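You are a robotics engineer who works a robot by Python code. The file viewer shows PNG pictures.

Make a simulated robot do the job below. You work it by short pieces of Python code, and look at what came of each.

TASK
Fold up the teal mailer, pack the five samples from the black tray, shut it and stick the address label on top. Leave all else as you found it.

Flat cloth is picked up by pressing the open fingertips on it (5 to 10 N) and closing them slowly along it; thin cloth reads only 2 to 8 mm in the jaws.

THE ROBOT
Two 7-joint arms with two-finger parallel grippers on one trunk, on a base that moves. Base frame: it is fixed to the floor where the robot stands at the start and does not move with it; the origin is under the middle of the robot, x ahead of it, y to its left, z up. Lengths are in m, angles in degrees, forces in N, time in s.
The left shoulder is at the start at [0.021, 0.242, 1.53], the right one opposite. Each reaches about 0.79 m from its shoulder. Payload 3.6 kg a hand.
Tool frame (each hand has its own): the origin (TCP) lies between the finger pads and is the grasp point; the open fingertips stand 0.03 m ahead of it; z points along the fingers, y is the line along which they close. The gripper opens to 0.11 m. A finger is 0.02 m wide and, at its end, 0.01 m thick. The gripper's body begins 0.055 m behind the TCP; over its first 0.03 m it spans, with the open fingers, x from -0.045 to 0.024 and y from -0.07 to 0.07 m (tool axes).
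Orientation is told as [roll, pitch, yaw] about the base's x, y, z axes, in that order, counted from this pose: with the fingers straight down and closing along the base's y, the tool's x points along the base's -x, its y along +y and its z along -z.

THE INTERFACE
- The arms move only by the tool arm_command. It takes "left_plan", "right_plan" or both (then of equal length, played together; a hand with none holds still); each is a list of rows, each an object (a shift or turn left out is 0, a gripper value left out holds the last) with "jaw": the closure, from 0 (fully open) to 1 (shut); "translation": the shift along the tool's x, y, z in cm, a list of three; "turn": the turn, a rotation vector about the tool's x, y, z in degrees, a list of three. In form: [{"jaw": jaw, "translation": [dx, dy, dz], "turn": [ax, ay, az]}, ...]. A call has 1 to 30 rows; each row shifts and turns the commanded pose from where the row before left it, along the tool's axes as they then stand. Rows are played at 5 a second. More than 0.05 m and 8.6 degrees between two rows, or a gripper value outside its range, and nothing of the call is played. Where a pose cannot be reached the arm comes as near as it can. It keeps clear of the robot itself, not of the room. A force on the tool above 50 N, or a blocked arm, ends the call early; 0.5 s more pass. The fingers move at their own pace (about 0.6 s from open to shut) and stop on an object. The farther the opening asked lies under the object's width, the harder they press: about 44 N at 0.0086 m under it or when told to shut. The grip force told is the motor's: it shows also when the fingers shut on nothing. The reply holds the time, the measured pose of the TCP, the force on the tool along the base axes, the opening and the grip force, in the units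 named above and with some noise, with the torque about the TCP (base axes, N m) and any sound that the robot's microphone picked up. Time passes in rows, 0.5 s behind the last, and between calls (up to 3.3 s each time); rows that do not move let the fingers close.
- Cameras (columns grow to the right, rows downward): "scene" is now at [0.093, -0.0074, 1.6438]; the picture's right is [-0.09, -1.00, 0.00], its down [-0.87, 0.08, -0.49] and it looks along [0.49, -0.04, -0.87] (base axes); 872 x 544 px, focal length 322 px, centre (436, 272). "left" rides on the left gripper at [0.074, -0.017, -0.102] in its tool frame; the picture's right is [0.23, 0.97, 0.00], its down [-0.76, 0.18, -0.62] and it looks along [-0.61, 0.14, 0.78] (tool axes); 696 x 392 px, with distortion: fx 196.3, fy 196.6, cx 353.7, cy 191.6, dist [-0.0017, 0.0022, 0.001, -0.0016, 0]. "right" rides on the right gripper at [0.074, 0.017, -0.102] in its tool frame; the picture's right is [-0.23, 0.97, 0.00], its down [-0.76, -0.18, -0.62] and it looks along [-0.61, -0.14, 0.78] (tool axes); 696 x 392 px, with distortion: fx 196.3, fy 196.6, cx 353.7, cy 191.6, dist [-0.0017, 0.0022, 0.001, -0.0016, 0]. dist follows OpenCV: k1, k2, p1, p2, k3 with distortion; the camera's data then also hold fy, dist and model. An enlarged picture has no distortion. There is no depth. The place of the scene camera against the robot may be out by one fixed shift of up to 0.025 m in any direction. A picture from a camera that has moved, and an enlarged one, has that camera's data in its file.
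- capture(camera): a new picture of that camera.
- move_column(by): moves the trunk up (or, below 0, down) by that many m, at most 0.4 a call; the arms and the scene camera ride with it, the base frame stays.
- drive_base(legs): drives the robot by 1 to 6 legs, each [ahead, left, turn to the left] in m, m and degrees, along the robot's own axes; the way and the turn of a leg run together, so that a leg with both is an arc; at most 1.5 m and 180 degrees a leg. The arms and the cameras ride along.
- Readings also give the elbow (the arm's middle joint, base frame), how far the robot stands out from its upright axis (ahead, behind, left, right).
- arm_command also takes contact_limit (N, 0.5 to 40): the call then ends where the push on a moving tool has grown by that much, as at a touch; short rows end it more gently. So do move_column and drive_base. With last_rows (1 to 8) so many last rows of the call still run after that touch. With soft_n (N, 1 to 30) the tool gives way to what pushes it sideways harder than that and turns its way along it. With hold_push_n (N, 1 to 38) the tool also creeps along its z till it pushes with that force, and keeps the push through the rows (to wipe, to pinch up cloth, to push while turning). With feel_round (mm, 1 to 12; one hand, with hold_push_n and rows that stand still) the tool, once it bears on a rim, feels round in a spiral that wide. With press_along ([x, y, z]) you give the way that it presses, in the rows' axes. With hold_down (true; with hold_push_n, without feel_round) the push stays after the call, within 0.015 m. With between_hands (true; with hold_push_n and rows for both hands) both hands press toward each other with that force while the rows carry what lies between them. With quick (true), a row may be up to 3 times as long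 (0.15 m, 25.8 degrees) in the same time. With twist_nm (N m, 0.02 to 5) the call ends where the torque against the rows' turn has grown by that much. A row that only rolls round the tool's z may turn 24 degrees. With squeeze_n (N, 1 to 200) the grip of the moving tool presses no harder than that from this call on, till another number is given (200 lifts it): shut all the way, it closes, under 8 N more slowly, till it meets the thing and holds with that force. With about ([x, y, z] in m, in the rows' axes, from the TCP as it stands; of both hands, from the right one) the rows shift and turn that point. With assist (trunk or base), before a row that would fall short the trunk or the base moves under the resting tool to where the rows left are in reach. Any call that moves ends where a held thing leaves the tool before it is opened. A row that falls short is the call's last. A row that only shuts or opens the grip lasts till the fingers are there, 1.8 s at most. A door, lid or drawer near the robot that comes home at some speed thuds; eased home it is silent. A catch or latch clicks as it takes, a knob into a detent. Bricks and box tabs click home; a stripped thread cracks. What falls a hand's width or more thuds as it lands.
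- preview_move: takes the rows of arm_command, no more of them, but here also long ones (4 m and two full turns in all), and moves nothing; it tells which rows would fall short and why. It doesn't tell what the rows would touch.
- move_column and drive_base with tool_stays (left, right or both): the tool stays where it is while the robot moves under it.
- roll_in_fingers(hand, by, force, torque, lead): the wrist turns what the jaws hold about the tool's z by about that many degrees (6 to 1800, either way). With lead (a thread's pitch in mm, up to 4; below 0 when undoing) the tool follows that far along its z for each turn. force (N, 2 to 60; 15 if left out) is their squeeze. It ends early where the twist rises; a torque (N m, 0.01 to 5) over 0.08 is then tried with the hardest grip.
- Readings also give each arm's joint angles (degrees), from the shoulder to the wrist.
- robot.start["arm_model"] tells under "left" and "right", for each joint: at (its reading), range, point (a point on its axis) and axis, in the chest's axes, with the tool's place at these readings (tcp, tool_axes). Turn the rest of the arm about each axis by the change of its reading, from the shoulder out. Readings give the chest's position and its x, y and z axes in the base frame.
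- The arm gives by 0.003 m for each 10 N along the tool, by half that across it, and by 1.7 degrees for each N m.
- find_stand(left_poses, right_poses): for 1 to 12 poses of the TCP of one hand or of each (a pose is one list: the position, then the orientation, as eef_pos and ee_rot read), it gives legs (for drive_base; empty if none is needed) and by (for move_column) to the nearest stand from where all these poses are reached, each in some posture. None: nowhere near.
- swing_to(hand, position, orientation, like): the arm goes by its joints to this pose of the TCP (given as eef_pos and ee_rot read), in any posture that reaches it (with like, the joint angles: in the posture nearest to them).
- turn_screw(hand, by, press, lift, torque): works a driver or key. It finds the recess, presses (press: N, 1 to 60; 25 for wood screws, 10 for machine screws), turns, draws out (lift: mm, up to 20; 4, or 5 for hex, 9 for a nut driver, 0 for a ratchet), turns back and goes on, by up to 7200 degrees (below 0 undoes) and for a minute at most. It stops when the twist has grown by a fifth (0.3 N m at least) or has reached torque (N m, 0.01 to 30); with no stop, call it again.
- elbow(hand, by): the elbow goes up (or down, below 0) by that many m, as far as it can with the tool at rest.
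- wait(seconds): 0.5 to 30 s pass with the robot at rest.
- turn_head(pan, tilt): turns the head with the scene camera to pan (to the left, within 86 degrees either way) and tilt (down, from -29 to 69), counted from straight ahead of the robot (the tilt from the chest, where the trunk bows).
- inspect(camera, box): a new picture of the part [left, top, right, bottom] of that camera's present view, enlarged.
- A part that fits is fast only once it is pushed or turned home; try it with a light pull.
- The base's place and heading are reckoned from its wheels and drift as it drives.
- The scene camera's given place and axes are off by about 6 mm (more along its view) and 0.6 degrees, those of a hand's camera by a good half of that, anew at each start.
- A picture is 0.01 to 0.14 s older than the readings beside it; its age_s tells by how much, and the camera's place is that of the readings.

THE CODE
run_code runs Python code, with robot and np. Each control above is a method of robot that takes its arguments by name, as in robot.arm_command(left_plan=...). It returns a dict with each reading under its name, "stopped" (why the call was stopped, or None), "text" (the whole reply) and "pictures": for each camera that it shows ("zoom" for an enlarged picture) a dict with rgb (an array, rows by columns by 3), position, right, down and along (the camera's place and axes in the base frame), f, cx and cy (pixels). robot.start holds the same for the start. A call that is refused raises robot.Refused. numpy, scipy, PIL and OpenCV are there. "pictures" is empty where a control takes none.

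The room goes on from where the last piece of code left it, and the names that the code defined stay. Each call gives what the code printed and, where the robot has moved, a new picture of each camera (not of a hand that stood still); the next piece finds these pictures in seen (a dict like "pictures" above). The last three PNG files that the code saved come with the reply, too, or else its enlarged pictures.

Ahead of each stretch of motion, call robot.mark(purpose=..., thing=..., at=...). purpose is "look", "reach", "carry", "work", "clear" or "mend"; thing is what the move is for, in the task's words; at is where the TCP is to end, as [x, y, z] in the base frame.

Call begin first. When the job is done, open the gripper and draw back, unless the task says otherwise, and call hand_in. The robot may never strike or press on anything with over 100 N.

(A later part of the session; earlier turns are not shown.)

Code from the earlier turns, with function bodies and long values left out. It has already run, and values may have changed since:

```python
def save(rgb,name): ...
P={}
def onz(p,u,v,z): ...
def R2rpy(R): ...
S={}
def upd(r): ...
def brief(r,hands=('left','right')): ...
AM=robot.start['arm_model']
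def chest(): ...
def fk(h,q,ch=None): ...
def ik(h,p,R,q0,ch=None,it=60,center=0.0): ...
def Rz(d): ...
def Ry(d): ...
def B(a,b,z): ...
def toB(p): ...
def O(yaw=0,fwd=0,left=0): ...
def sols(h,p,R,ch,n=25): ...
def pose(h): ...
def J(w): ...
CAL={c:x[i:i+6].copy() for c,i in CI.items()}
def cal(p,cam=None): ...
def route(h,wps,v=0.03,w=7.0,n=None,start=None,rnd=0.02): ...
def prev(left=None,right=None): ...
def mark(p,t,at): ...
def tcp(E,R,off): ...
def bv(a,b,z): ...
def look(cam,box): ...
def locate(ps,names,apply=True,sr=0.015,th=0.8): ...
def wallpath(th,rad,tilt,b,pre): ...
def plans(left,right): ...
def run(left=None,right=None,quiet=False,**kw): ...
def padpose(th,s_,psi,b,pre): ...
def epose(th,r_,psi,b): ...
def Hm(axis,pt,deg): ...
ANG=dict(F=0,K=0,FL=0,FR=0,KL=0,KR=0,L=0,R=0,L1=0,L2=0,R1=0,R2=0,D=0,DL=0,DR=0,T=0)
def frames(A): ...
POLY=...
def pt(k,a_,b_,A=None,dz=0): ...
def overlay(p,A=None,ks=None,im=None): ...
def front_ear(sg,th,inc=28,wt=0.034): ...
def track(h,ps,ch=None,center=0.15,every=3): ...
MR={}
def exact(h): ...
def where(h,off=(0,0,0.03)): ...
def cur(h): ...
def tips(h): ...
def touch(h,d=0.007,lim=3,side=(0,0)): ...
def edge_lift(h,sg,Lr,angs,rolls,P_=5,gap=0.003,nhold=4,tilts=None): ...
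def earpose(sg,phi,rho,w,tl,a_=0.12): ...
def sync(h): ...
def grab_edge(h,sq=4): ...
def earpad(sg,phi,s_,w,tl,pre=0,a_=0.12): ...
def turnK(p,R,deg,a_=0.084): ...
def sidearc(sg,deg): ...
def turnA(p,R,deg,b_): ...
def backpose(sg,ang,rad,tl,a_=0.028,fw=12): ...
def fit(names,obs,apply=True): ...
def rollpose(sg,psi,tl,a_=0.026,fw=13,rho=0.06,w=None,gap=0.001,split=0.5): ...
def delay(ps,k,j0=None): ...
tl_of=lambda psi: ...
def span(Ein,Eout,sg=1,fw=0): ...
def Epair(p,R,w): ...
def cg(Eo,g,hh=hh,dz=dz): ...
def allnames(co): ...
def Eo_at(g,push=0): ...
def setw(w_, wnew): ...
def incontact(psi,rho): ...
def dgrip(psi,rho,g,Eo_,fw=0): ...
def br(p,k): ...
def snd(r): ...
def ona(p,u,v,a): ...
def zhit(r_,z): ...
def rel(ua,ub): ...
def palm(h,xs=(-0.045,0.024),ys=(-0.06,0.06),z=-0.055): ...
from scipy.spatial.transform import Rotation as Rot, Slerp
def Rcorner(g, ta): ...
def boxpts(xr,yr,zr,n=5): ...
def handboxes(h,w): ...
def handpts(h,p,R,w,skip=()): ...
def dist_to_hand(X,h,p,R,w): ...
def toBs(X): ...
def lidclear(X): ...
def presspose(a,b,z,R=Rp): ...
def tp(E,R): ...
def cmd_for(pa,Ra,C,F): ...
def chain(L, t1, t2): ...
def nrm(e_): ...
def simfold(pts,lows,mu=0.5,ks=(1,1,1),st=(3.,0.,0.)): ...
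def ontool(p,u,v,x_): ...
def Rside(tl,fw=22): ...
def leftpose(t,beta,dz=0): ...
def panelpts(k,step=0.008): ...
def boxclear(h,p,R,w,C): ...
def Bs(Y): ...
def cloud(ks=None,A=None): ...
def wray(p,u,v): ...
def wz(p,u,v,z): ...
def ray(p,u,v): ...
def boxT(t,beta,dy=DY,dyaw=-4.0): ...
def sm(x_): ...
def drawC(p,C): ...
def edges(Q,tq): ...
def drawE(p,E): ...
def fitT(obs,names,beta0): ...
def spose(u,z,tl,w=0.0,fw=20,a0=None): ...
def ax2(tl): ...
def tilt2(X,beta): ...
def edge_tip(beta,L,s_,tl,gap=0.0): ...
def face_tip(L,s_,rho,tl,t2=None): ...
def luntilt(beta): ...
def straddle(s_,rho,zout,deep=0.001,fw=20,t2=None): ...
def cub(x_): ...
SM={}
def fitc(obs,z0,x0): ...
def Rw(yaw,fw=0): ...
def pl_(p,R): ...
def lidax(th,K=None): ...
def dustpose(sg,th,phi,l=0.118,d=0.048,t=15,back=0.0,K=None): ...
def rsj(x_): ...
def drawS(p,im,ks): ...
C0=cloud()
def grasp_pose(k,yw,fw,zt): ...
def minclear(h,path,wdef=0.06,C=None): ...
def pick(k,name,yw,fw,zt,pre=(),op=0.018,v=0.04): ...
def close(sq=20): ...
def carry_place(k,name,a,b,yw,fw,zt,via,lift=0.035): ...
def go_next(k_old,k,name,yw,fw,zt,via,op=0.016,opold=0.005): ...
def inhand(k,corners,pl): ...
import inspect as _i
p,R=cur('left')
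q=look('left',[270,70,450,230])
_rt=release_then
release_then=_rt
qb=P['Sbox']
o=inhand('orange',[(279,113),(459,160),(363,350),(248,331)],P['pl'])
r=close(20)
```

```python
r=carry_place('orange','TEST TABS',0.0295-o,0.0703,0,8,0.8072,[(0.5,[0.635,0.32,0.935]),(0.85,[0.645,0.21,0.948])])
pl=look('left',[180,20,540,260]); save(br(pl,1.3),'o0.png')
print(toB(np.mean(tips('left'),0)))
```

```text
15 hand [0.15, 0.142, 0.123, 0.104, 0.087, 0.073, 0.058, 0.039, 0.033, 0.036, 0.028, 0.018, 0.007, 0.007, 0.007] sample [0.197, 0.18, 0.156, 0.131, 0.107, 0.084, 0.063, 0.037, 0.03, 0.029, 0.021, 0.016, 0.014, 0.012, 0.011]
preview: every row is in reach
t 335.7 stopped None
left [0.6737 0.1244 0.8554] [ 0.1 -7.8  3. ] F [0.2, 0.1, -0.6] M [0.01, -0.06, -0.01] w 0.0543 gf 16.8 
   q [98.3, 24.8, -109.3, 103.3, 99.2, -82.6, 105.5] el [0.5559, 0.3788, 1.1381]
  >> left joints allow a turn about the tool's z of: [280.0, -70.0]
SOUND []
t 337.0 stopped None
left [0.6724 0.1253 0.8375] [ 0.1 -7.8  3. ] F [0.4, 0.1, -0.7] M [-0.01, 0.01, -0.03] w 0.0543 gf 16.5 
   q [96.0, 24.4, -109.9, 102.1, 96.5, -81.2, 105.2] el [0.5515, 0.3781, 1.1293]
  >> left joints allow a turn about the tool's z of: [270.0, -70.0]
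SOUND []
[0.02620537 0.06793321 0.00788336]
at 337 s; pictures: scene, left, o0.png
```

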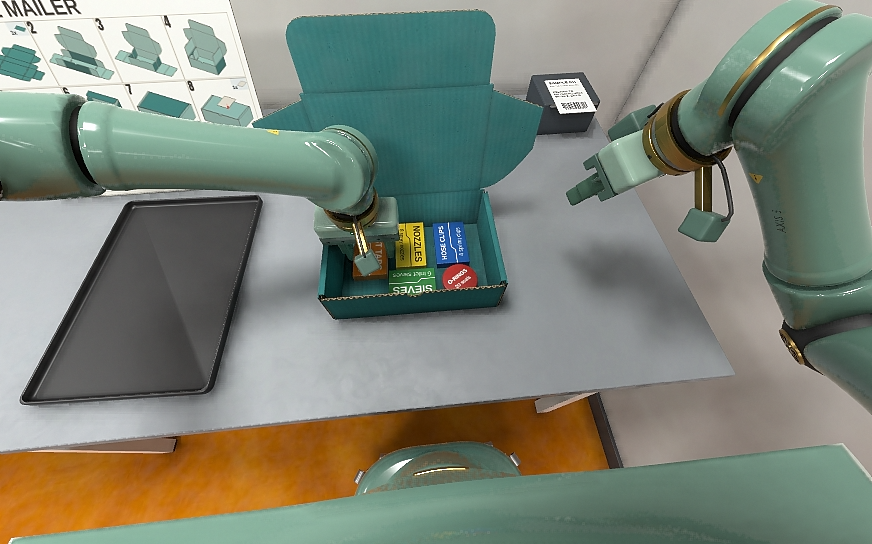

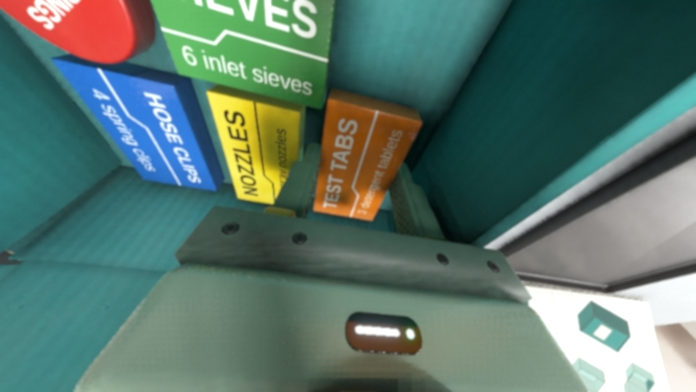

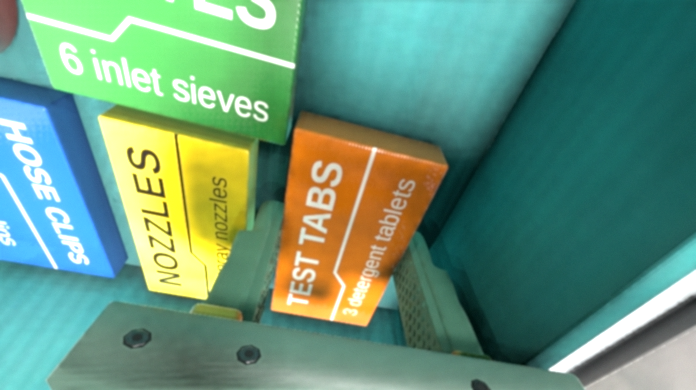

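```python
for k in ['D','T','DL','DR','F','K','L','L1','L2','FL','KL']: print(k,np.round(POLY[k],4).tolist())
q=look('scene',[235,0,565,206]); P['Slid']=q
save(overlay(q,ks=['D','T','DL','DR']),'o0.png')
```

```text
D [[0.1655, 0.1175], [0.3305, 0.1175], [0.3305, -0.1175], [0.1655, -0.1175]]
T [[0.3305, 0.112], [0.39, 0.112], [0.401, 0.107], [0.4055, 0.096], [0.4055, -0.096], [0.401, -0.107], [0.39, -0.112], [0.3305, -0.112]]
DL [[0.168, 0.1175], [0.169, 0.128], [0.173, 0.139], [0.185, 0.154], [0.205, 0.17], [0.237, 0.1895], [0.298, 0.1895], [0.3225, 0.1175]]
DR [[0.168, -0.1175], [0.169, -0.128], [0.173, -0.139], [0.185, -0.154], [0.205, -0.17], [0.237, -0.1895], [0.298, -0.1895], [0.3225, -0.1175]]
F [[-0.084, 0.125], [-0.165, 0.125], [-0.165, 0.011], [-0.154, 0.0], [-0.165, -0.011], [-0.165, -0.125], [-0.084, -0.125]]
K [[0.084, 0.125], [0.1655, 0.125], [0.1655, -0.125], [0.084, -0.125]]
L [[-0.0855, 0.128], [-0.0855, 0.21], [0.0855, 0.21], [0.0855, 0.128]]
L1 [[-0.082, 0.21], [-0.082, 0.2165], [0.082, 0.2165], [0.082, 0.21]]
L2 [[-0.082, 0.2165], [-0.0785, 0.2955], [-0.06, 0.2955], [-0.059, 0.299], [-0.03, 0.299], [-0.029, 0.2955], [0.029, 0.2955], [0.03, 0.299], [0.059, 0.299], [0.06, 0.2955], [0.0785, 0.2955], [0.082, 0.2165]]
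FL [[-0.087, 0.125], [-0.087, 0.2], [-0.091, 0.2045], [-0.148, 0.2045], [-0.16, 0.18], [-0.163, 0.125]]
KL [[0.087, 0.125], [0.087, 0.2], [0.091, 0.2045], [0.148, 0.2045], [0.16, 0.18], [0.163, 0.125]]
at 337 s; pictures: o0.png
```

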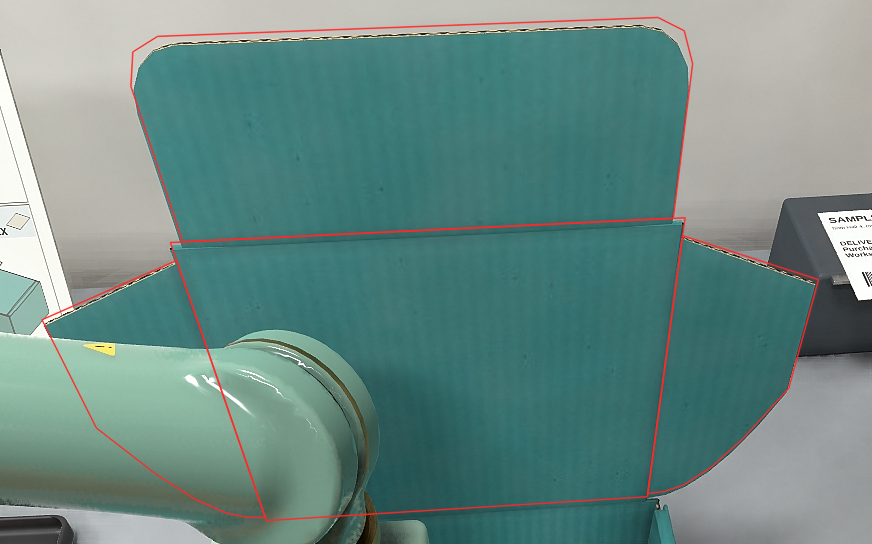

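```python
q=P['Slid']
obs=[(q,'D',0.3305,0.1175,172,248),(q,'D',0.3305,-0.1175,684,222),(q,'DL',0.298,0.1895,46,324),(q,'DR',0.298,-0.1895,817,283),(q,'DR',0.237,-0.1895,790,387),(q,'DR',0.168,-0.1175,648,494)]
ANG['D']=0.01
fit(['D'],obs,apply=False)
ANG['DL']=ANG['DR']=0.01
fit(['D','DL','DR'],obs,apply=False)
ANG['D']=ANG['DL']=ANG['DR']=0
print(q['position'])
for h,sg in(('left',1),('right',-1)):
    print(h,AM[h]['range'],S[h+'_joint angles'])
    for th,phi in((94.9,0),(94.9,93),(57,93)):
        p,R=dustpose(sg,th,phi); print(' ',th,phi,p.round(3),np.round(R2rpy(R)))
        for s_ in sols(h,p,R,chest())[:4]: print('     ',s_[0].round(),round(s_[1]),s_[2].round(2))
```

```text
{'D': 1.4} res mm [-1.9 -0.8  1.2 -0.2 -3.6 -0.6  1.6 -0.2 -0.6  1.7 -0.5 -0.5]
{'D': 1.6, 'DL': -0.1, 'DR': -1.3} res mm [-2.  -0.5  1.3  0.1 -3.7 -0.4  1.3 -1.  -1.   0.7 -0.5 -0.5]
[0.37140817 0.02477347 1.27300465]
left [[-66.0, 170.0], [-23.0, 147.0], [-147.0, 147.0], [2.0, 144.0], [-164.0, 164.0], [-164.0, 164.0], [-172.0, 172.0]] [96.0, 24.4, -109.9, 102.1, 96.5, -81.2, 105.2]
  94.9 0 [0.748 0.232 1.029] [ -5. -15. -85.]
      [ 110.   37.  -96.   80. -100.  103.  100.] 51 [0.52 0.44 1.2 ]
      [  98.   37.  -77.   80.  140. -116.   -7.] 24 [0.52 0.44 1.16]
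  94.9 93 [0.696 0.171 1.034] [  0. -10.   6.]
      [ 112.   34.  -94.  105.  124. -106.  107.] 39 [0.53 0.42 1.22]
      [ 124.   32. -108.  105. -109.   92. -134.] 38 [0.52 0.41 1.26]
  57 93 [0.613 0.166 0.976] [ -2. -48.   8.]
right [[-66.0, 170.0], [-23.0, 147.0], [-147.0, 147.0], [2.0, 144.0], [-164.0, 164.0], [-164.0, 164.0], [-172.0, 172.0]] [41.1, 37.9, -19.9, 134.2, 111.3, -148.5, 89.3]
  94.9 0 [ 0.768 -0.114  1.029] [  5. -15.  92.]
      [110.  35. -95.  81. -99. 101. 105.] 52 [ 0.58 -0.36  1.2 ]
      [  98.   34.  -77.   81.  138. -115.   -3.] 26 [ 0.58 -0.36  1.16]
      [ 132.   25. -135.   81.  164.  -76.  -37.] 0 [ 0.56 -0.32  1.3 ]
  94.9 93 [ 0.709 -0.058  1.034] [ -0. -10.   0.]
      [ 113.   29.  -95.  103.  125. -105.  111.] 39 [ 0.59 -0.33  1.22]
      [ 124.   27. -108.  103. -108.   91. -130.] 39 [ 0.58 -0.33  1.27]
  57 93 [ 0.626 -0.063  0.976] [  2. -48.  -1.]
      [  14.  -14.  -33.  142.   14. -132.   59.] 2 [ 0.34 -0.13  0.86]
      [  96.   29. -101.  142.   83. -133.  163.] 2 [ 0.59 -0.34  1.13]
      [  87.   30.  -92.  142.  154.  142. -130.] 2 [ 0.58 -0.34  1.09]
      [ 131.   13. -131.  142. -163.   95.  -65.] 1 [ 0.58 -0.26  1.3 ]
at 337 s; pictures: none, as the robot has not moved
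```

```python
print(robot.start['chest position'],robot.start['chest axes'],robot.start.get('trunk travel left (down, up)'))
c0,Cc=chest()
def chest_at(dz):
    f=max(0,1-dz/0.367)
    Cn=Rz(3.9)@Ry(9.8*f)
    base=np.array([0.2014,0.0079,0]); s0=np.array(robot.start['chest position'])
    off0=Rz(3.9)@np.array([s0[0],s0[1],0]); offn=np.array([c0[0],c0[1],0])-base
    c=base+off0*(1-f)+offn*f; c[2]=c0[2]+dz
    return c,Cn
def tuckpose(th,T,d=0.04,ov=0.012,back=0.0,K=None):
    Hh,ul,nn=lidax(th,K); f=ul*np.cos(np.radians(T))+nn*np.sin(np.radians(T))
    z=bv(0,1,0); x_=-f; R=np.stack([x_,np.cross(z,x_),z],1)
    E=Hh+0.165*ul+d*f+(-0.112+ov)*z
    return E-z*(0.03+back),R
for dz in (0.12,0.18):
    ch=chest_at(dz); print('dz',dz,ch[0].round(3))
    for h,sg in(('left',1),('right',-1)):
        q=np.array([98,37,-77,80,140,-116,-7.])
        for th,phi in((94.9,0),(94.9,45),(94.9,93),(75,93),(57,93),(50,93)):
            p,R=dustpose(sg,th,phi); q,e=ik(h,p,R,q,ch,it=60,center=0.2)
            print(' ',h,th,phi,q.round(),round(e,4),fk(h,q,ch)[2][3].round(2))
    q_=q.copy()
    for th,T in((54,0),(54,50),(50,100),(19,100)):
        p,R=tuckpose(th,T); print('  tuck',th,T,p.round(3),[ (s_[0].round().tolist(),round(s_[1]),s_[2].round(2).tolist()) for s_ in sols('right',p,R,ch)[:3]])
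```

```text
[0.0008, 0.0006, 1.5325] [[1.0, 0.0, -0.0037], [0.0, 1.0, 0.0], [0.0037, 0.0, 1.0]] [-0.643, 0.12]
dz 0.12 [0.244 0.011 1.284]
  left 94.9 0 [  77.   32.  -69.   72.  121. -109.  -18.] 0.0001 [0.5  0.41 1.2 ]
  left 94.9 45 [ 78.  40. -75.  96. 108. -99.  38.] 0.0001 [0.48 0.45 1.2 ]
  left 94.9 93 [  87.   32.  -88.  100.  104. -103.  103.] 0.0001 [0.51 0.41 1.23]
  left 75 93 [  68.   38.  -80.  123.   74. -111.  119.] 0.0001 [0.47 0.44 1.16]
  left 57 93 [  21.   28.  -50.  131.   24. -109.   93.] 0.0001 [0.32 0.39 1.01]
  left 50 93 [  4.  21. -42. 130.   1. -90.  76.] 0.0001 [0.25 0.35 0.98]
  right 94.9 0 [  78.   30.  -70.   73.  120. -108.  -14.] 0.0001 [ 0.56 -0.34  1.2 ]
  right 94.9 45 [ 79.  36. -77.  96. 107. -99.  43.] 0.0001 [ 0.55 -0.37  1.2 ]
  right 94.9 93 [  88.   28.  -90.   98.  104. -103.  107.] 0.0001 [ 0.57 -0.33  1.24]
  right 75 93 [  72.   32.  -84.  121.   76. -114.  126.] 0.0001 [ 0.54 -0.35  1.16]
  right 57 93 [  20.   20.  -52.  128.   21. -113.   93.] 0.0001 [ 0.37 -0.31  0.99]
  right 50 93 [  5.  14. -44. 127.  -3. -92.  76.] 0.0001 [ 0.29 -0.29  0.97]
  tuck 54 0 [ 0.633 -0.078  1.048] [([39.0, 51.0, -55.0, 99.0, -44.0, 58.0, 28.0], 45, [0.42, -0.45, 1.11]), ([17.0, 22.0, -9.0, 99.0, 138.0, -92.0, -83.0], 26, [0.37, -0.34, 1.0])]
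  tuck 54 50 [ 0.616 -0.079  1.019] [([31.0, 49.0, -50.0, 98.0, -48.0, 60.0, -24.0], 46, [0.4, -0.44, 1.09]), ([12.0, 14.0, -2.0, 98.0, 136.0, -103.0, -131.0], 28, [0.34, -0.3, 0.98]), ([88.0, 48.0, -131.0, 98.0, -130.0, -61.0, 137.0], 16, [0.51, -0.43, 1.23])]
  tuck 50 100 [ 0.622 -0.079  0.978] [([30.0, 44.0, -50.0, 90.0, -51.0, 65.0, -85.0], 54, [0.4, -0.42, 1.07]), ([77.0, 47.0, -122.0, 90.0, -135.0, -63.0, 86.0], 25, [0.51, -0.42, 1.19]), ([20.0, 36.0, -32.0, 90.0, 152.0, -75.0, 144.0], 12, [0.38, -0.39, 1.03])]
  tuck 19 100 [ 0.591 -0.08   0.897] [([19.0, 35.0, -41.0, 78.0, -65.0, 77.0, -126.0], 46, [0.37, -0.39, 1.02]), ([64.0, 41.0, -119.0, 78.0, -135.0, -69.0, 51.0], 28, [0.49, -0.4, 1.13]), ([11.0, 23.0, -20.0, 78.0, 145.0, -91.0, 112.0], 19, [0.34, -0.34, 0.99])]
dz 0.18 [0.234 0.01  1.344]
  left 94.9 0 [  68.   27.  -63.   64.  112. -106.  -26.] 0.0001 [0.49 0.39 1.22]
  left 94.9 45 [ 66.  36. -70.  89.  99. -96.  32.] 0.0001 [0.47 0.43 1.22]
  left 94.9 93 [  73.   30.  -81.   94.   93. -102.   98.] 0.0001 [0.49 0.4  1.24]
  left 75 93 [  48.   34.  -67.  116.   59. -109.  106.] 0.0001 [0.42 0.42 1.15]
  left 57 93 [ 13.  26. -48. 121.  12. -92.  85.] 0.0001 [0.29 0.37 1.06]
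  left 50 93 [  1.  21. -42. 118.  -7. -76.  77.] 0.0 [0.23 0.35 1.04]
  right 94.9 0 [  68.   25.  -65.   65.  111. -105.  -22.] 0.0001 [ 0.54 -0.32  1.22]
  right 94.9 45 [ 67.  33. -72.  89.  98. -96.  37.] 0.0001 [ 0.53 -0.36  1.22]
  right 94.9 93 [  74.   25.  -83.   92.   94. -103.  102.] 0.0001 [ 0.55 -0.32  1.24]
  right 75 93 [  48.   28.  -69.  114.   59. -113.  111.] 0.0001 [ 0.48 -0.34  1.14]
  right 57 93 [ 13.  20. -50. 118.   8. -95.  86.] 0.0001 [ 0.33 -0.31  1.04]
  right 50 93 [  2.  16. -45. 116. -11. -79.  79.] 0.0 [ 0.28 -0.29  1.03]
  tuck 54 0 [ 0.633 -0.078  1.048] [([36.0, 45.0, -57.0, 87.0, -45.0, 65.0, 17.0], 57, [0.42, -0.42, 1.14]), ([15.0, 18.0, -9.0, 87.0, 138.0, -99.0, -91.0], 26, [0.36, -0.31, 1.05]), ([17.0, -5.0, 18.0, 87.0, -148.0, 136.0, 10.0], 16, [0.36, -0.2, 1.04])]
  tuck 54 50 [ 0.616 -0.079  1.019] [([28.0, 42.0, -50.0, 85.0, -53.0, 69.0, -34.0], 59, [0.4, -0.41, 1.12]), ([12.0, 10.0, 0.0, 85.0, 135.0, -110.0, -139.0], 29, [0.34, -0.28, 1.04])]
  tuck 50 100 [ 0.622 -0.079  0.978] [([27.0, 36.0, -48.0, 74.0, -58.0, 76.0, -94.0], 59, [0.4, -0.39, 1.1]), ([67.0, 39.0, -120.0, 74.0, -133.0, -72.0, 88.0], 27, [0.5, -0.39, 1.21]), ([19.0, 27.0, -28.0, 74.0, 150.0, -87.0, 141.0], 14, [0.37, -0.35, 1.07])]
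  tuck 19 100 [ 0.591 -0.08   0.897] [([23.0, 27.0, -45.0, 57.0, -66.0, 87.0, -141.0], 31, [0.38, -0.35, 1.07]), ([53.0, 31.0, -116.0, 57.0, -132.0, -82.0, 57.0], 31, [0.48, -0.36, 1.14]), ([15.0, 14.0, -12.0, 57.0, 141.0, -105.0, 107.0], 23, [0.35, -0.29, 1.04])]
at 337 s; pictures: none, as the robot has not moved
```

```python
ANG['D']=1.4; C0=cloud()
p0_,Rg=cur('left'); j=J(0.0543+0.0045)
p1=p0_-[0,0,0.0012]
head=[[p1,Rg,None],[p1,Rg,j],[p1+[0,0,0.002],Rg,j]]
pe=B(0.012,0.125,0.165); Re=O(-35,6,0)
body=route('left',[(p0_+[0,0,0.115],Rg,j),(pe,Re,j)],v=0.04,w=7.5,rnd=0.015,start=(head[-1][0],Rg))
path=head+body
print(len(path),minclear('left',path)); pv=prev(path,None)
assert min(minclear('left',path))>=0.001 and 'every row' in pv['text']
mark('clear','sample TEST TABS',pe)
r=run(left=path); snd(r)
assert not r['stopped']
mark('reach','dust flaps of the mailer lid',pe+[0,0,0.15])
r=robot.move_column(by=0.15); upd(r); brief(r,['left','right']); print(S['chest position'],S['chest axes'])
sync('left'); sync('right')
qb=look('scene',[300,150,540,330]); save(br(qb,1.3),'o1.png')
```

```text
13 [0.004, 0.004, 0.006, 0.006, 0.006, 0.007, 0.02, 0.02, 0.02, 0.021, 0.023, 0.025, 0.027]
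preview: every row is in reach
t 340.5 stopped None
left [0.66   0.1793 0.9665] [  3.2  -4.8 -32. ] F [0.9, -0.7, 0.2] M [-0.04, 0.0, -0.01] w 0.0594 gf 0.1 
   q [108.5, 37.3, -101.2, 112.7, 117.6, -96.1, 68.7] el [0.5174, 0.4394, 1.1933]
  >> left joints allow a turn about the tool's z of: [270.0, -130.0]
SOUND []
t 342.8 stopped None
left [0.6607 0.1809 1.1145] [  3.3  -4.6 -32. ] F [0.6, -0.7, 0.3] M [-0.03, -0.03, 0.01] w 0.0594 gf 0.0 
   q [102.4, 34.2, -103.2, 102.9, 118.2, -93.7, 60.8] el [0.4868, 0.4212, 1.3431]
right [ 0.6626 -0.1898  1.1265] [ -0.8 -25.2  24.8] F [-0.8, -0.5, -0.1] M [-0.01, 0.0, -0.03] w 0.03 gf 0.1 
   q [62.6, 56.5, -56.4, 125.2, 96.1, -104.5, 72.8] el [0.4492, -0.464, 1.2238]
[0.2238, 0.0092, 1.3142] [[0.996, 0.0665, -0.0596], [-0.0667, 0.9978, 0.0001], [0.0595, 0.0039, 0.9982]]
at 343 s; pictures: scene, right, left, o1.png
```

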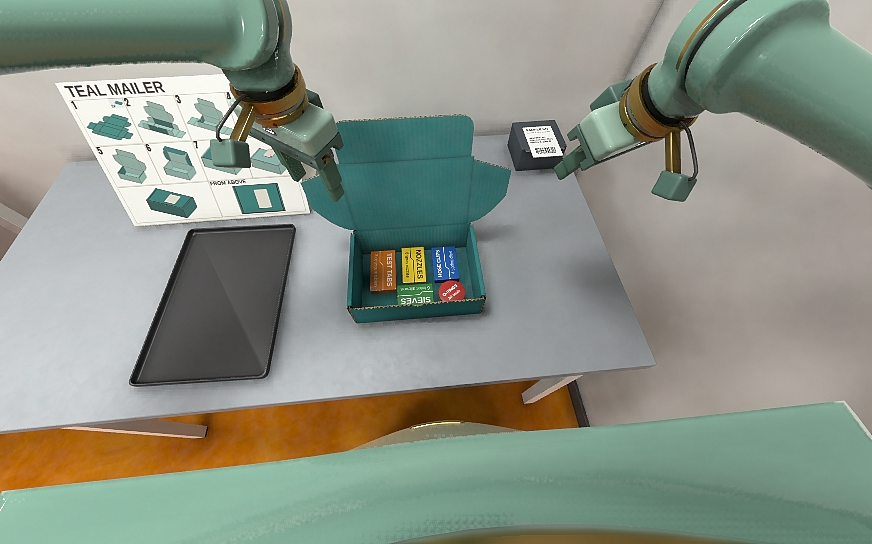

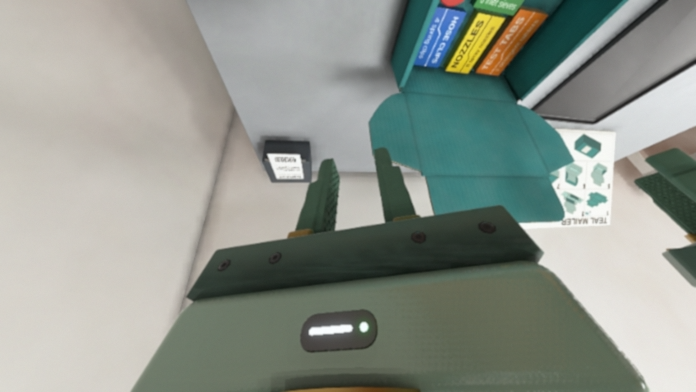

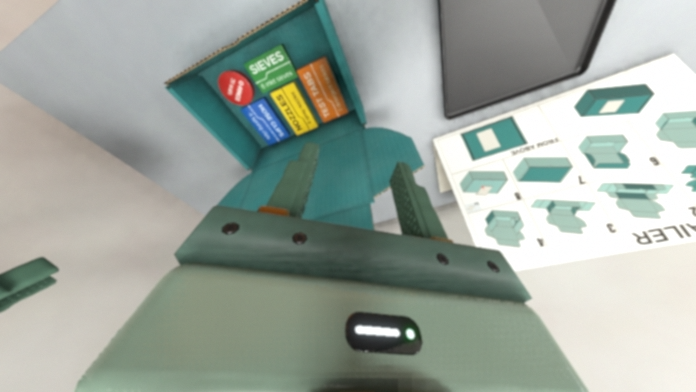

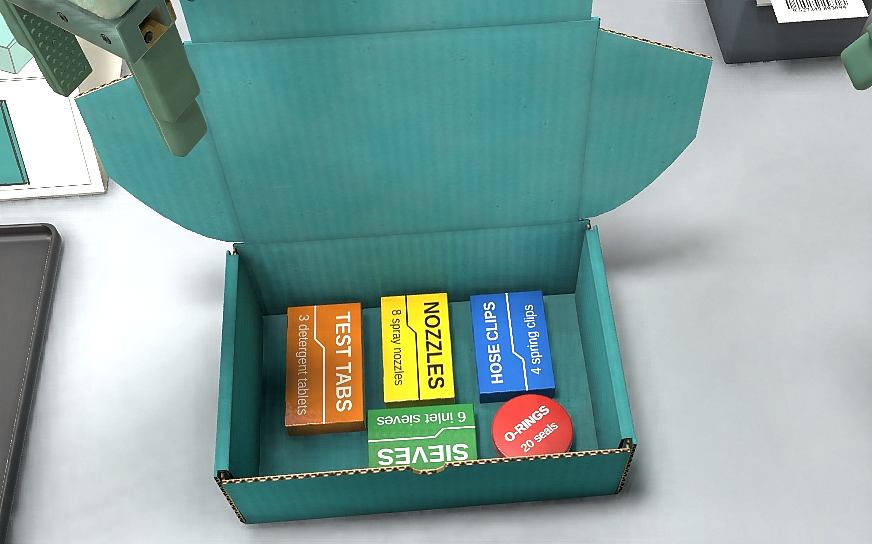

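```python
P['Ra']=look('right',[350,40,610,240]); save(overlay(P['Ra'],ks=['D','T','DL','DR','K']),'o0.png')
P['La']=look('left',[150,0,470,215]); save(overlay(P['La'],ks=['D','T','DL','DR','K','F']),'o1.png')
P['Sa']=look('scene',[280,105,560,330]); save(overlay(P['Sa'],ks=['D','T','DL','DR','K','F']),'o2.png')
```

```text
at 343 s; pictures: o0.png, o1.png, o2.png
```

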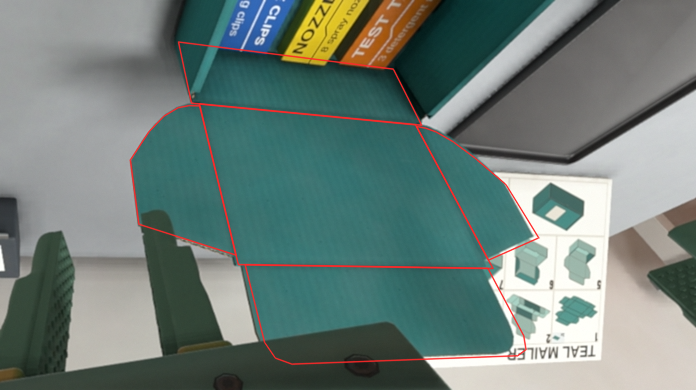

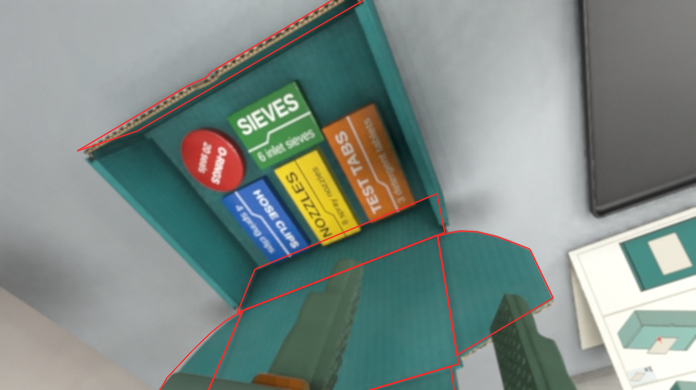

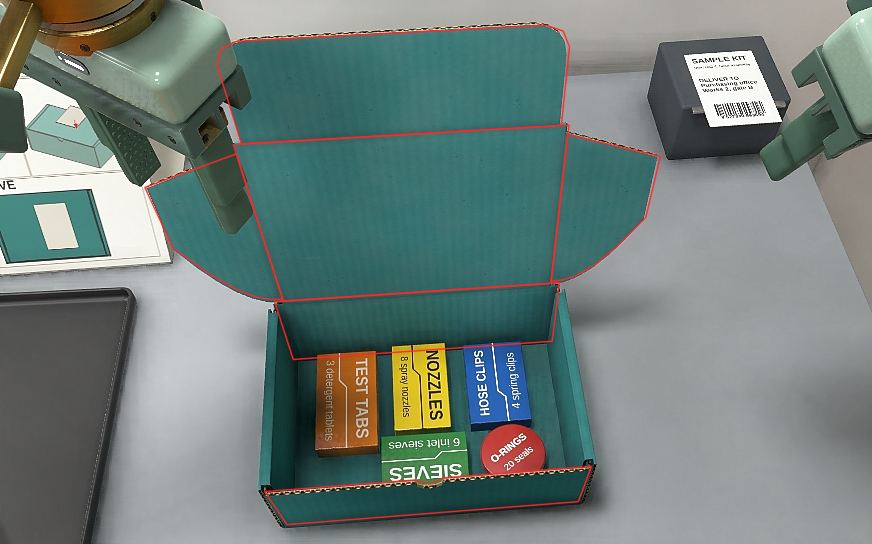

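```python
TH0=180-ANG['K']-ANG['D']; print(TH0)
paths={}
for h,sg in(('left',1),('right',-1)):
    pa,Ra=dustpose(sg,TH0,0,back=0.058); pb,Rb=dustpose(sg,TH0,0,back=0.034)
    paths[h]=route(h,[(pa,Ra,J(0.028)),(pb,Rb,J(0.028))],v=0.035,w=7.5,n=12,start=cur(h),rnd=0.02)
    print(h,minclear(h,paths[h])); track(h,paths[h],every=4)
pv=prev(paths['left'],paths['right'])
```

```text
93.47314306225525
left [0.066, 0.06, 0.055, 0.05, 0.047, 0.043, 0.04, 0.038, 0.037, 0.036, 0.03, 0.019]
0 [ 96.  36. -95. 101. 117. -99.  58.] 0.0001 [0.49 0.43 1.32]
4 [  84.   37.  -80.   92.  117. -104.   27.] 0.0001 [0.48 0.44 1.27]
8 [  78.   34.  -71.   75.  121. -109.   -9.] 0.0001 [0.48 0.42 1.25]
11 [  74.   30.  -66.   67.  119. -110.  -22.] 0.0001 [0.49 0.4  1.23]
right [0.124, 0.115, 0.104, 0.092, 0.08, 0.069, 0.06, 0.052, 0.045, 0.041, 0.032, 0.019]
0 [  67.   56.  -61.  122.   97. -100.   66.] 0.0001 [ 0.45 -0.46  1.24]
4 [ 73.  50. -68. 105. 107. -95.  31.] 0.0 [ 0.49 -0.44  1.24]
8 [  76.   36.  -69.   80.  119. -105.   -4.] 0.0001 [ 0.53 -0.37  1.24]
11 [  74.   28.  -67.   68.  118. -109.  -18.] 0.0001 [ 0.54 -0.33  1.23]
preview: every row is in reach
at 343 s; pictures: scene
```

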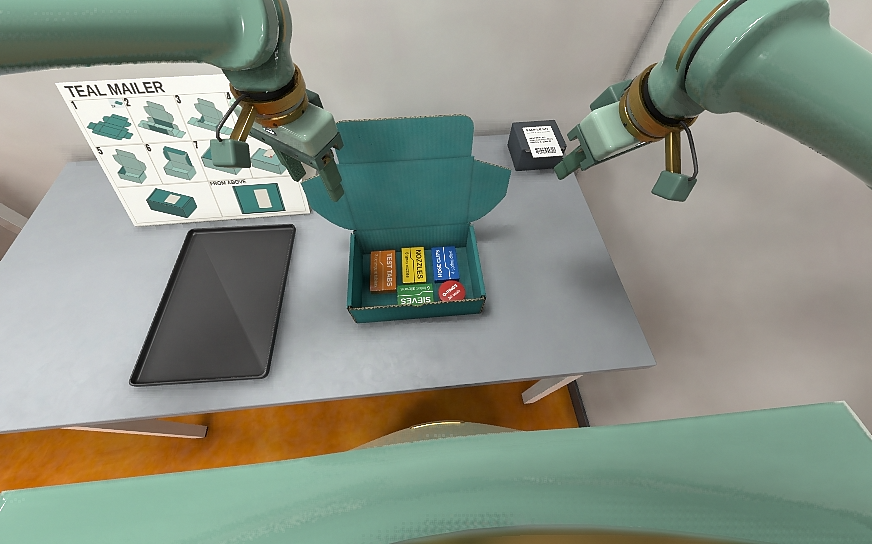

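```python
for h,sg in(('left',1),('right',-1)):
    pa,Ra=dustpose(sg,TH0,0,back=0.055); pb,Rb=dustpose(sg,TH0,0,back=0.0)
    jj=J(0.028) if h=='left' else None
    paths[h]=route(h,[(pa,Ra,jj),(pb,Rb,jj)],v=0.03,w=7.5,n=14,start=cur(h),rnd=0.015)
    print(h,minclear(h,paths[h],0.03))
pv=prev(paths['left'],paths['right']); assert 'every row' in pv['text']
mark('reach','dust flaps of the mailer lid',paths['left'][-1][0])
r=run(paths['left'],paths['right']); snd(r)
P['Lb']=look('left',[220,40,480,240]); save(overlay(P['Lb'],ks=['D','DL']),'o0.png')
P['Rb']=look('right',[220,40,480,240]); save(overlay(P['Rb'],ks=['D','DR']),'o1.png')
```

```text
left [0.066, 0.061, 0.055, 0.051, 0.047, 0.042, 0.039, 0.036, 0.034, 0.035, 0.029, 0.016, 0.014, 0.014]
right [0.124, 0.116, 0.105, 0.094, 0.083, 0.072, 0.062, 0.053, 0.046, 0.04, 0.034, 0.021, 0.015, 0.015]
preview: every row is in reach
t 346.5 stopped None
left [0.743  0.2314 1.0306] [ -3.6 -15.  -85.9] F [-0.3, -0.3, -0.6] M [0.02, 0.0, -0.01] w 0.0286 gf 0.1 
   q [79.8, 31.0, -84.4, 66.1, 122.6, -93.9, -29.2] el [0.491, 0.4036, 1.2479]
right [ 0.7634 -0.1153  1.0305] [  3.6 -14.8  92.1] F [-0.5, 0.4, -0.1] M [-0.02, 0.03, -0.02] w 0.03 gf 0.0 
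   q [65.6, 24.1, -56.9, 67.4, 109.4, -112.4, -17.3] el [0.5341, -0.3154, 1.1873]
  >> left joints allow a turn about the tool's z of: [150.0, -230.0]
  >> right joints allow a turn about the tool's z of: [200.0, -160.0]
SOUND []
at 346 s; pictures: scene, right, left, o0.png, o1.png
```

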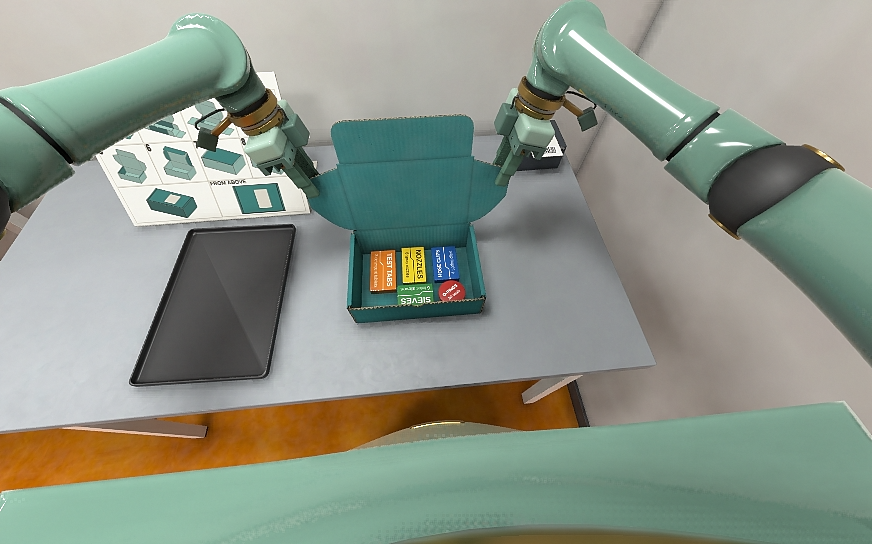

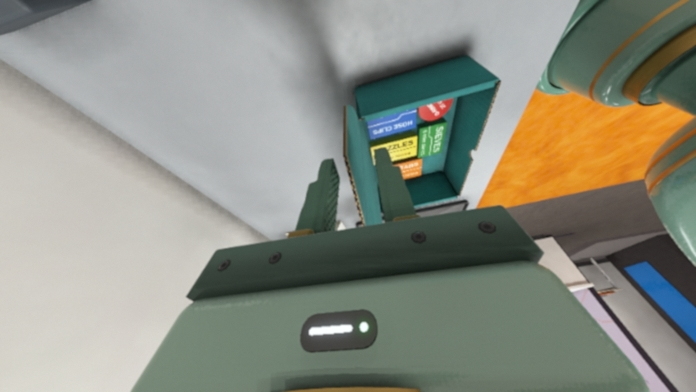

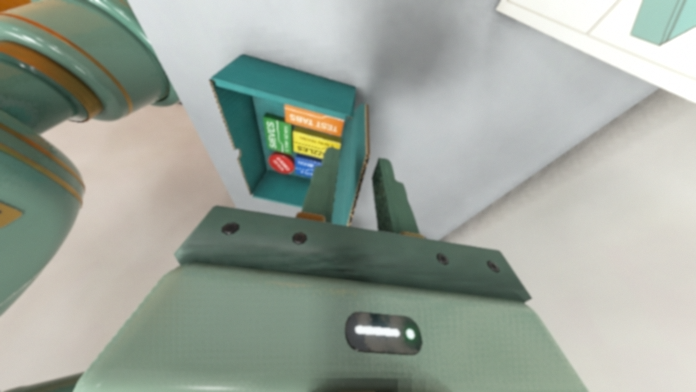

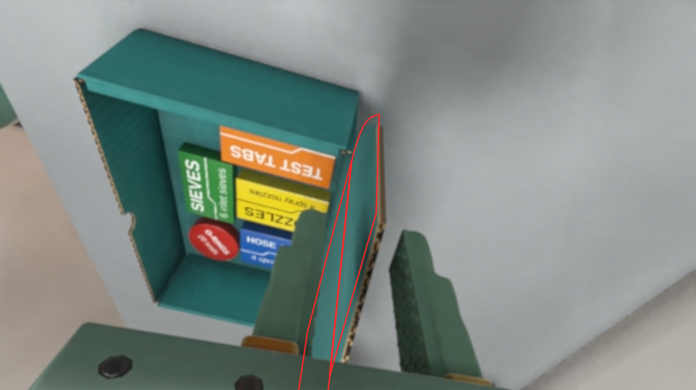

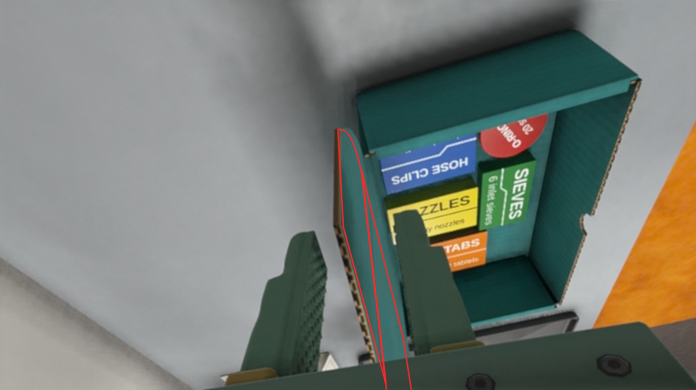

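```python
obs=[(P['Lb'],'DL',0.298,0.1895,381,225),(P['Lb'],'DL',0.237,0.1895,381,124),(P['Rb'],'DR',0.298,-0.1895,337,229),(P['Rb'],'DR',0.237,-0.1895,338,130)]
fit(['D'],obs,apply=False)
fit(['D','db'],obs,apply=False)
for h,pp in(('left',P['Lb']),('right',P['Rb'])):
    p,R=exact(h); pc,Rc=cur(h); print(h,'exact-cmd mm',(1000*(toB(p)-toB(pc))).round(1),Rot.from_matrix(Rc.T@R).as_rotvec(degrees=True).round(2))
save(overlay(P['Lb'],ks=['D','DL','L','L1','F']),'o0.png'); save(overlay(P['Rb'],ks=['D','DR','R','R1','F']),'o1.png')
```

```text
{'D': 0.6} res mm [ 0.1 -3.5  0.1 -4.5  0.2 -0.3 -1.4 -0.3]
{'D': 0.5, 'db': -1.0} res mm [-0.1 -2.8 -0.2 -3.4 -0.2 -1.  -1.7 -1.3]
left exact-cmd mm [-1.2 -3.1  0.6] [-0.01 -0.03 -0.01]
right exact-cmd mm [-0.9 -0.1  1.3] [0.04 0.25 0.1 ]
at 346 s; pictures: o0.png, o1.png
```

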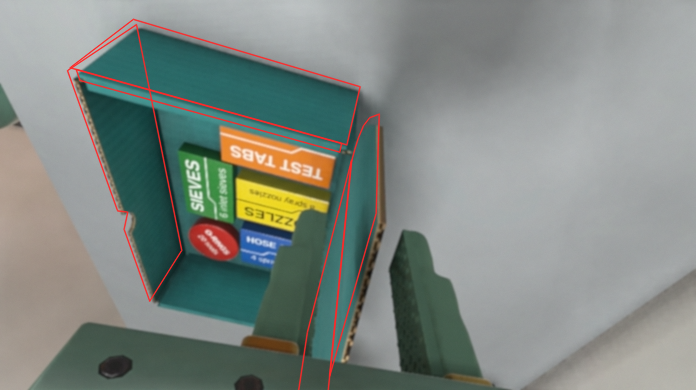

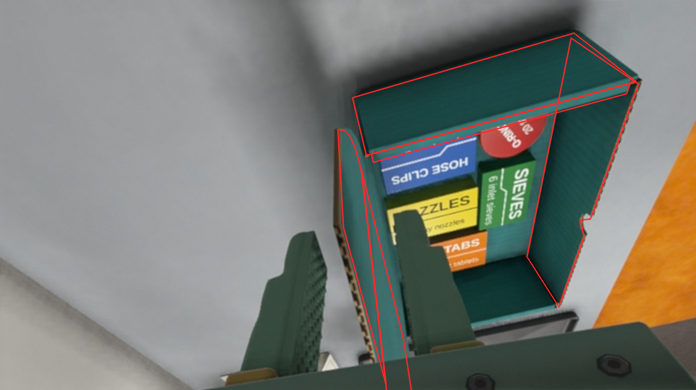

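```python
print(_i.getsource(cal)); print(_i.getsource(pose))
for h in('left','right'):
    ex=[];rd=[]
    for i in range(6):
        rr=robot.capture(camera=h); upd(rr); ex.append(exact(h)[0]); rd.append(np.array(rr[h+'_eef_pos']))
    print(h,'cmd',cur(h)[0].round(4)); print(np.round(ex,4)); print(np.round(rd,4)); print('fk',fk(h,S[h+'_joint angles'])[0].round(4))
```

```text
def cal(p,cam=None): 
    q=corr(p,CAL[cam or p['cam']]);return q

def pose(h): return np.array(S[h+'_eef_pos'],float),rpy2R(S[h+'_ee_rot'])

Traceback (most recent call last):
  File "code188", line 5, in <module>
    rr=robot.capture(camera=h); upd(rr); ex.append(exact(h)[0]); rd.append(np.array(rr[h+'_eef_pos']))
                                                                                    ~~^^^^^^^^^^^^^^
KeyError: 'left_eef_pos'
at 346 s; pictures: none, as the robot has not moved
```

```python
for h in('left','right'):
    ex=[exact(h)[0] for i in range(5)]
    print(h,'cmd',cur(h)[0].round(4),'read',pose(h)[0]); print(np.round(ex,4)); print('fk',fk(h,S[h+'_joint angles'])[0].round(4))
print(MR); print(CAL)
rr=robot.capture(camera='left'); print(rr['text'])
```

```text
left cmd [0.7448 0.2321 1.0293] read [0.743  0.2314 1.0306]
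[[0.7437 0.2289 1.0299]
 [0.7437 0.2289 1.0299]
 [0.7437 0.2289 1.0299]
 [0.7437 0.2289 1.0299]
 [0.7437 0.2289 1.0299]]
fk [0.7433 0.2324 1.0294]
right cmd [ 0.7645 -0.1138  1.0293] read [ 0.7634 -0.1153  1.0305]
[[ 0.7636 -0.1139  1.0306]
 [ 0.7636 -0.1139  1.0306]
 [ 0.7636 -0.1139  1.0306]
 [ 0.7636 -0.1139  1.0306]
 [ 0.7636 -0.1139  1.0306]]
fk [ 0.7628 -0.1146  1.0288]
{'left': (array([[ 0.22740032, -0.76152402, -0.60693513],
       [ 0.97380136,  0.1778297 ,  0.14173039],
       [ 0.        , -0.6232638 ,  0.78201166]]), array([ 0.0739, -0.0172, -0.102 ])), 'right': (array([[-0.22740032, -0.76152402, -0.60693513],
       [ 0.97380136, -0.1778297 , -0.14173039],
       [ 0.        , -0.6232638 ,  0.78201166]]), array([ 0.0739,  0.0172, -0.102 ]))}
{'scene': array([ 0.00720505,  0.00316082,  0.00284244, -0.01322854,  0.00106493,
       -0.00221238]), 'left': array([-5.21257126e-03,  6.25446102e-03, -6.71963432e-05, -1.32414508e-03,
       -1.40271331e-03, -8.58985889e-04]), 'right': array([ 0.00010484, -0.00102787, -0.00037556, -0.00161234, -0.00323073,
       -0.00233653])}
taken
at 346 s; pictures: none, as the robot has not moved
```

```python
mark('work','dust flaps of the mailer lid',dustpose(1,TH0,93)[0])
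r=run([[*cur('left'),1.0]],[[*cur('right'),1.0]],squeeze_n=200)
def ease(n): 
    t=np.arange(1,n+1)/n; return 0.6*t+0.4*(3*t*t-2*t**3)
PRE=0.0015
def dpath(sg,ths,phis,pres):
    out=[]
    for th,ph,pr in zip(ths,phis,pres):
        p,R=dustpose(sg,th,ph); out.append([p-[0,0,pr],R,None])
    return out
n=15; e=ease(n)
pL=dpath(1,[TH0]*n,93*e,PRE*np.minimum(1,4*e)); pR=dpath(-1,[TH0]*n,93*e,PRE*np.minimum(1,4*e))
pv=prev(pL,pR); assert 'every row' in pv['text']
if S['left_grip_width']>0.0003 and S['right_grip_width']>0.0003:
    r=run(pL,pR,contact_limit=22); snd(r)
    P['Lb']=look('left',[170,0,530,240]); P['Rb']=look('right',[170,0,530,240]); P['Sa']=look('scene',[300,130,540,330])
    A=dict(ANG,DL=93,DR=93)
    save(overlay(P['Lb'],A,ks=['D','DL']),'o0.png'); save(overlay(P['Rb'],A,ks=['D','DR']),'o1.png'); save(overlay(P['Sa'],A,ks=['D','DL','DR','F']),'o2.png')
```

```text
t 347.0 stopped None
left [0.7433 0.2315 1.031 ] [ -3.7 -15.  -85.8] F [-0.6, 0.8, -0.5] M [0.05, 0.04, -0.07] w 0.0014 gf 44.4 
   q [79.8, 30.8, -84.4, 65.8, 122.9, -94.1, -29.3] el [0.4894, 0.4056, 1.2469]
right [ 0.7639 -0.1151  1.0312] [  3.8 -14.8  92.2] F [-0.4, 0.8, 0.7] M [-0.02, 0.1, 0.03] w 0.0015 gf 43.9 
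   q [65.7, 24.1, -56.9, 67.4, 109.6, -112.5, -17.1] el [0.5341, -0.3154, 1.1873]
  >> left joints allow a turn about the tool's z of: [150.0, -230.0]
  >> right joints allow a turn about the tool's z of: [200.0, -160.0]
preview: every row is in reach
t 351.2 stopped None
left [0.693  0.1689 1.0348] [  0.1 -11.9   6.1] F [0.8, -1.4, 0.7] M [0.03, -0.22, -0.24] w 0.0014 gf 44.2 
   q [90.7, 29.7, -103.4, 96.0, 99.1, -85.4, 97.5] el [0.4997, 0.3999, 1.2925]
right [ 0.7031 -0.06    1.0345] [ -0.1 -11.8   0.5] F [0.1, 2.6, 3.7] M [-0.07, 0.01, 0.16] w 0.0015 gf 44.4 
   q [68.5, 24.8, -73.5, 94.5, 94.0, -113.1, 104.8] el [0.5369, -0.3202, 1.1983]
  >> left joints allow a turn about the tool's z of: [270.0, -90.0]
  >> right joints allow a turn about the tool's z of: [60.0, -270.0]
SOUND []
at 351 s; pictures: scene, right, left, o0.png, o1.png, o2.png
```

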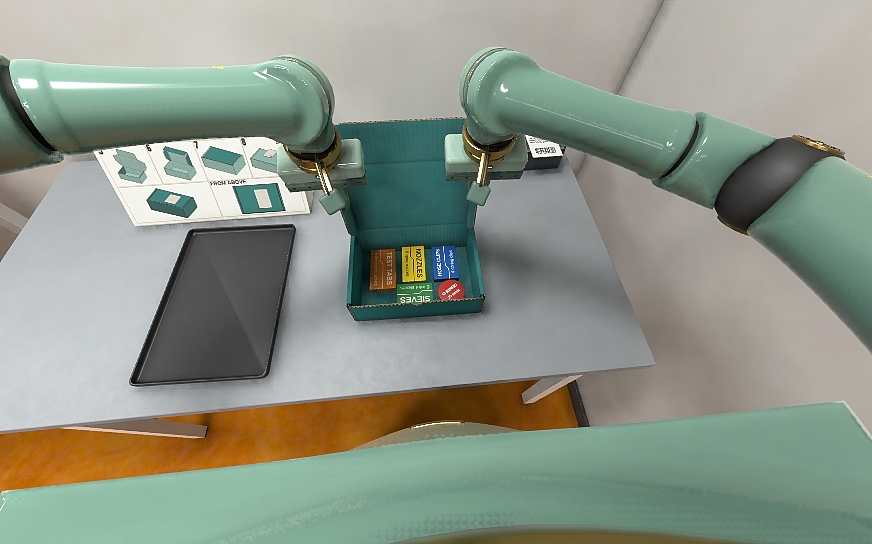

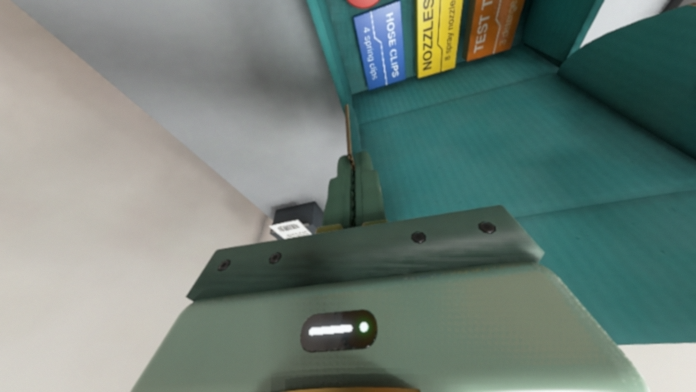

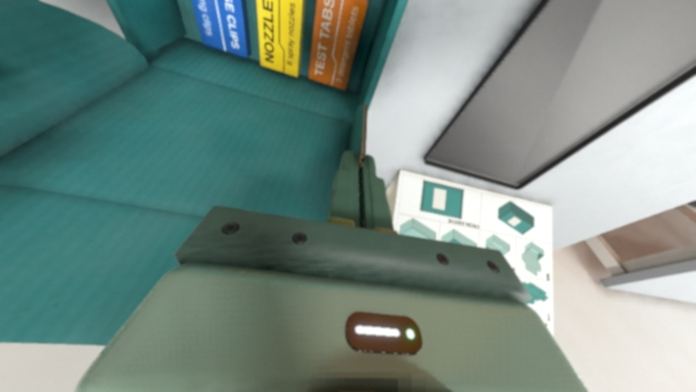

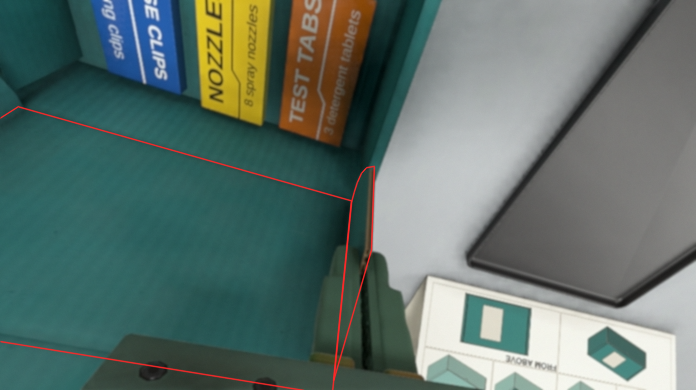

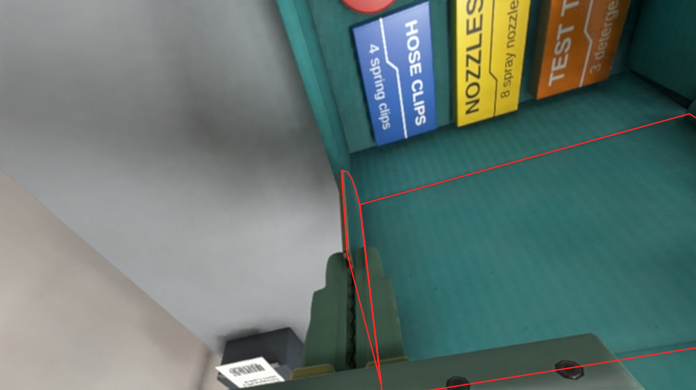

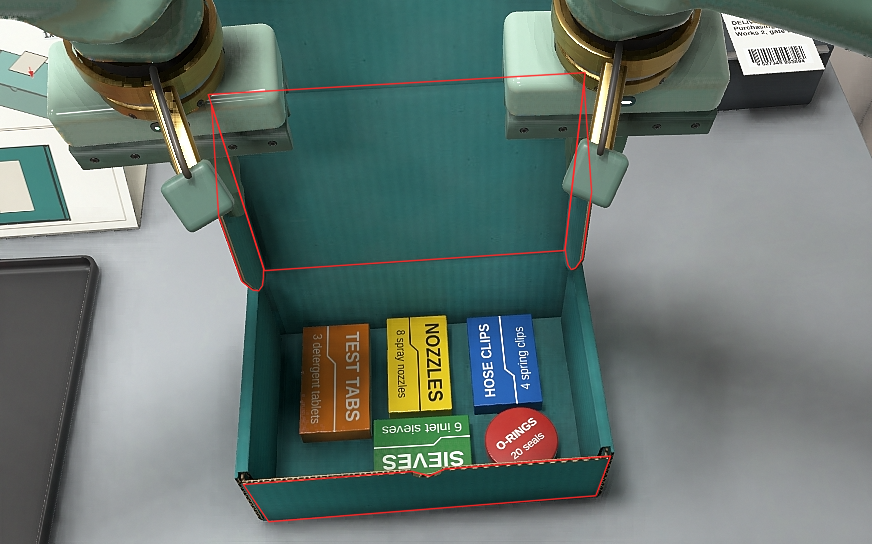

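```python
A=dict(ANG,DL=93,DR=93)
def both(p,A,ks,k=1.6):
    im=br(p,k); return np.vstack([im,overlay(p,A,ks=ks,im=np.ascontiguousarray(im).copy())])
P['Lc']=look('left',[310,20,440,170]); P['Rc']=look('right',[290,20,420,170])
save(np.hstack([both(P['Lc'],A,['DL','L1']),both(P['Rc'],A,['DR','R1'])]),'o0.png')
P['Sl']=look('scene',[325,200,385,270]); P['Sr']=look('scene',[440,195,500,265])
print(P['Sl']['rgb'].shape,P['Lc']['rgb'].shape)
save(np.hstack([br(P['Sl'],1.5),br(P['Sr'],1.5)]),'o1.png')
```

```text
(544, 872, 3) (390, 696, 3)
at 351 s; pictures: o0.png, o1.png
```

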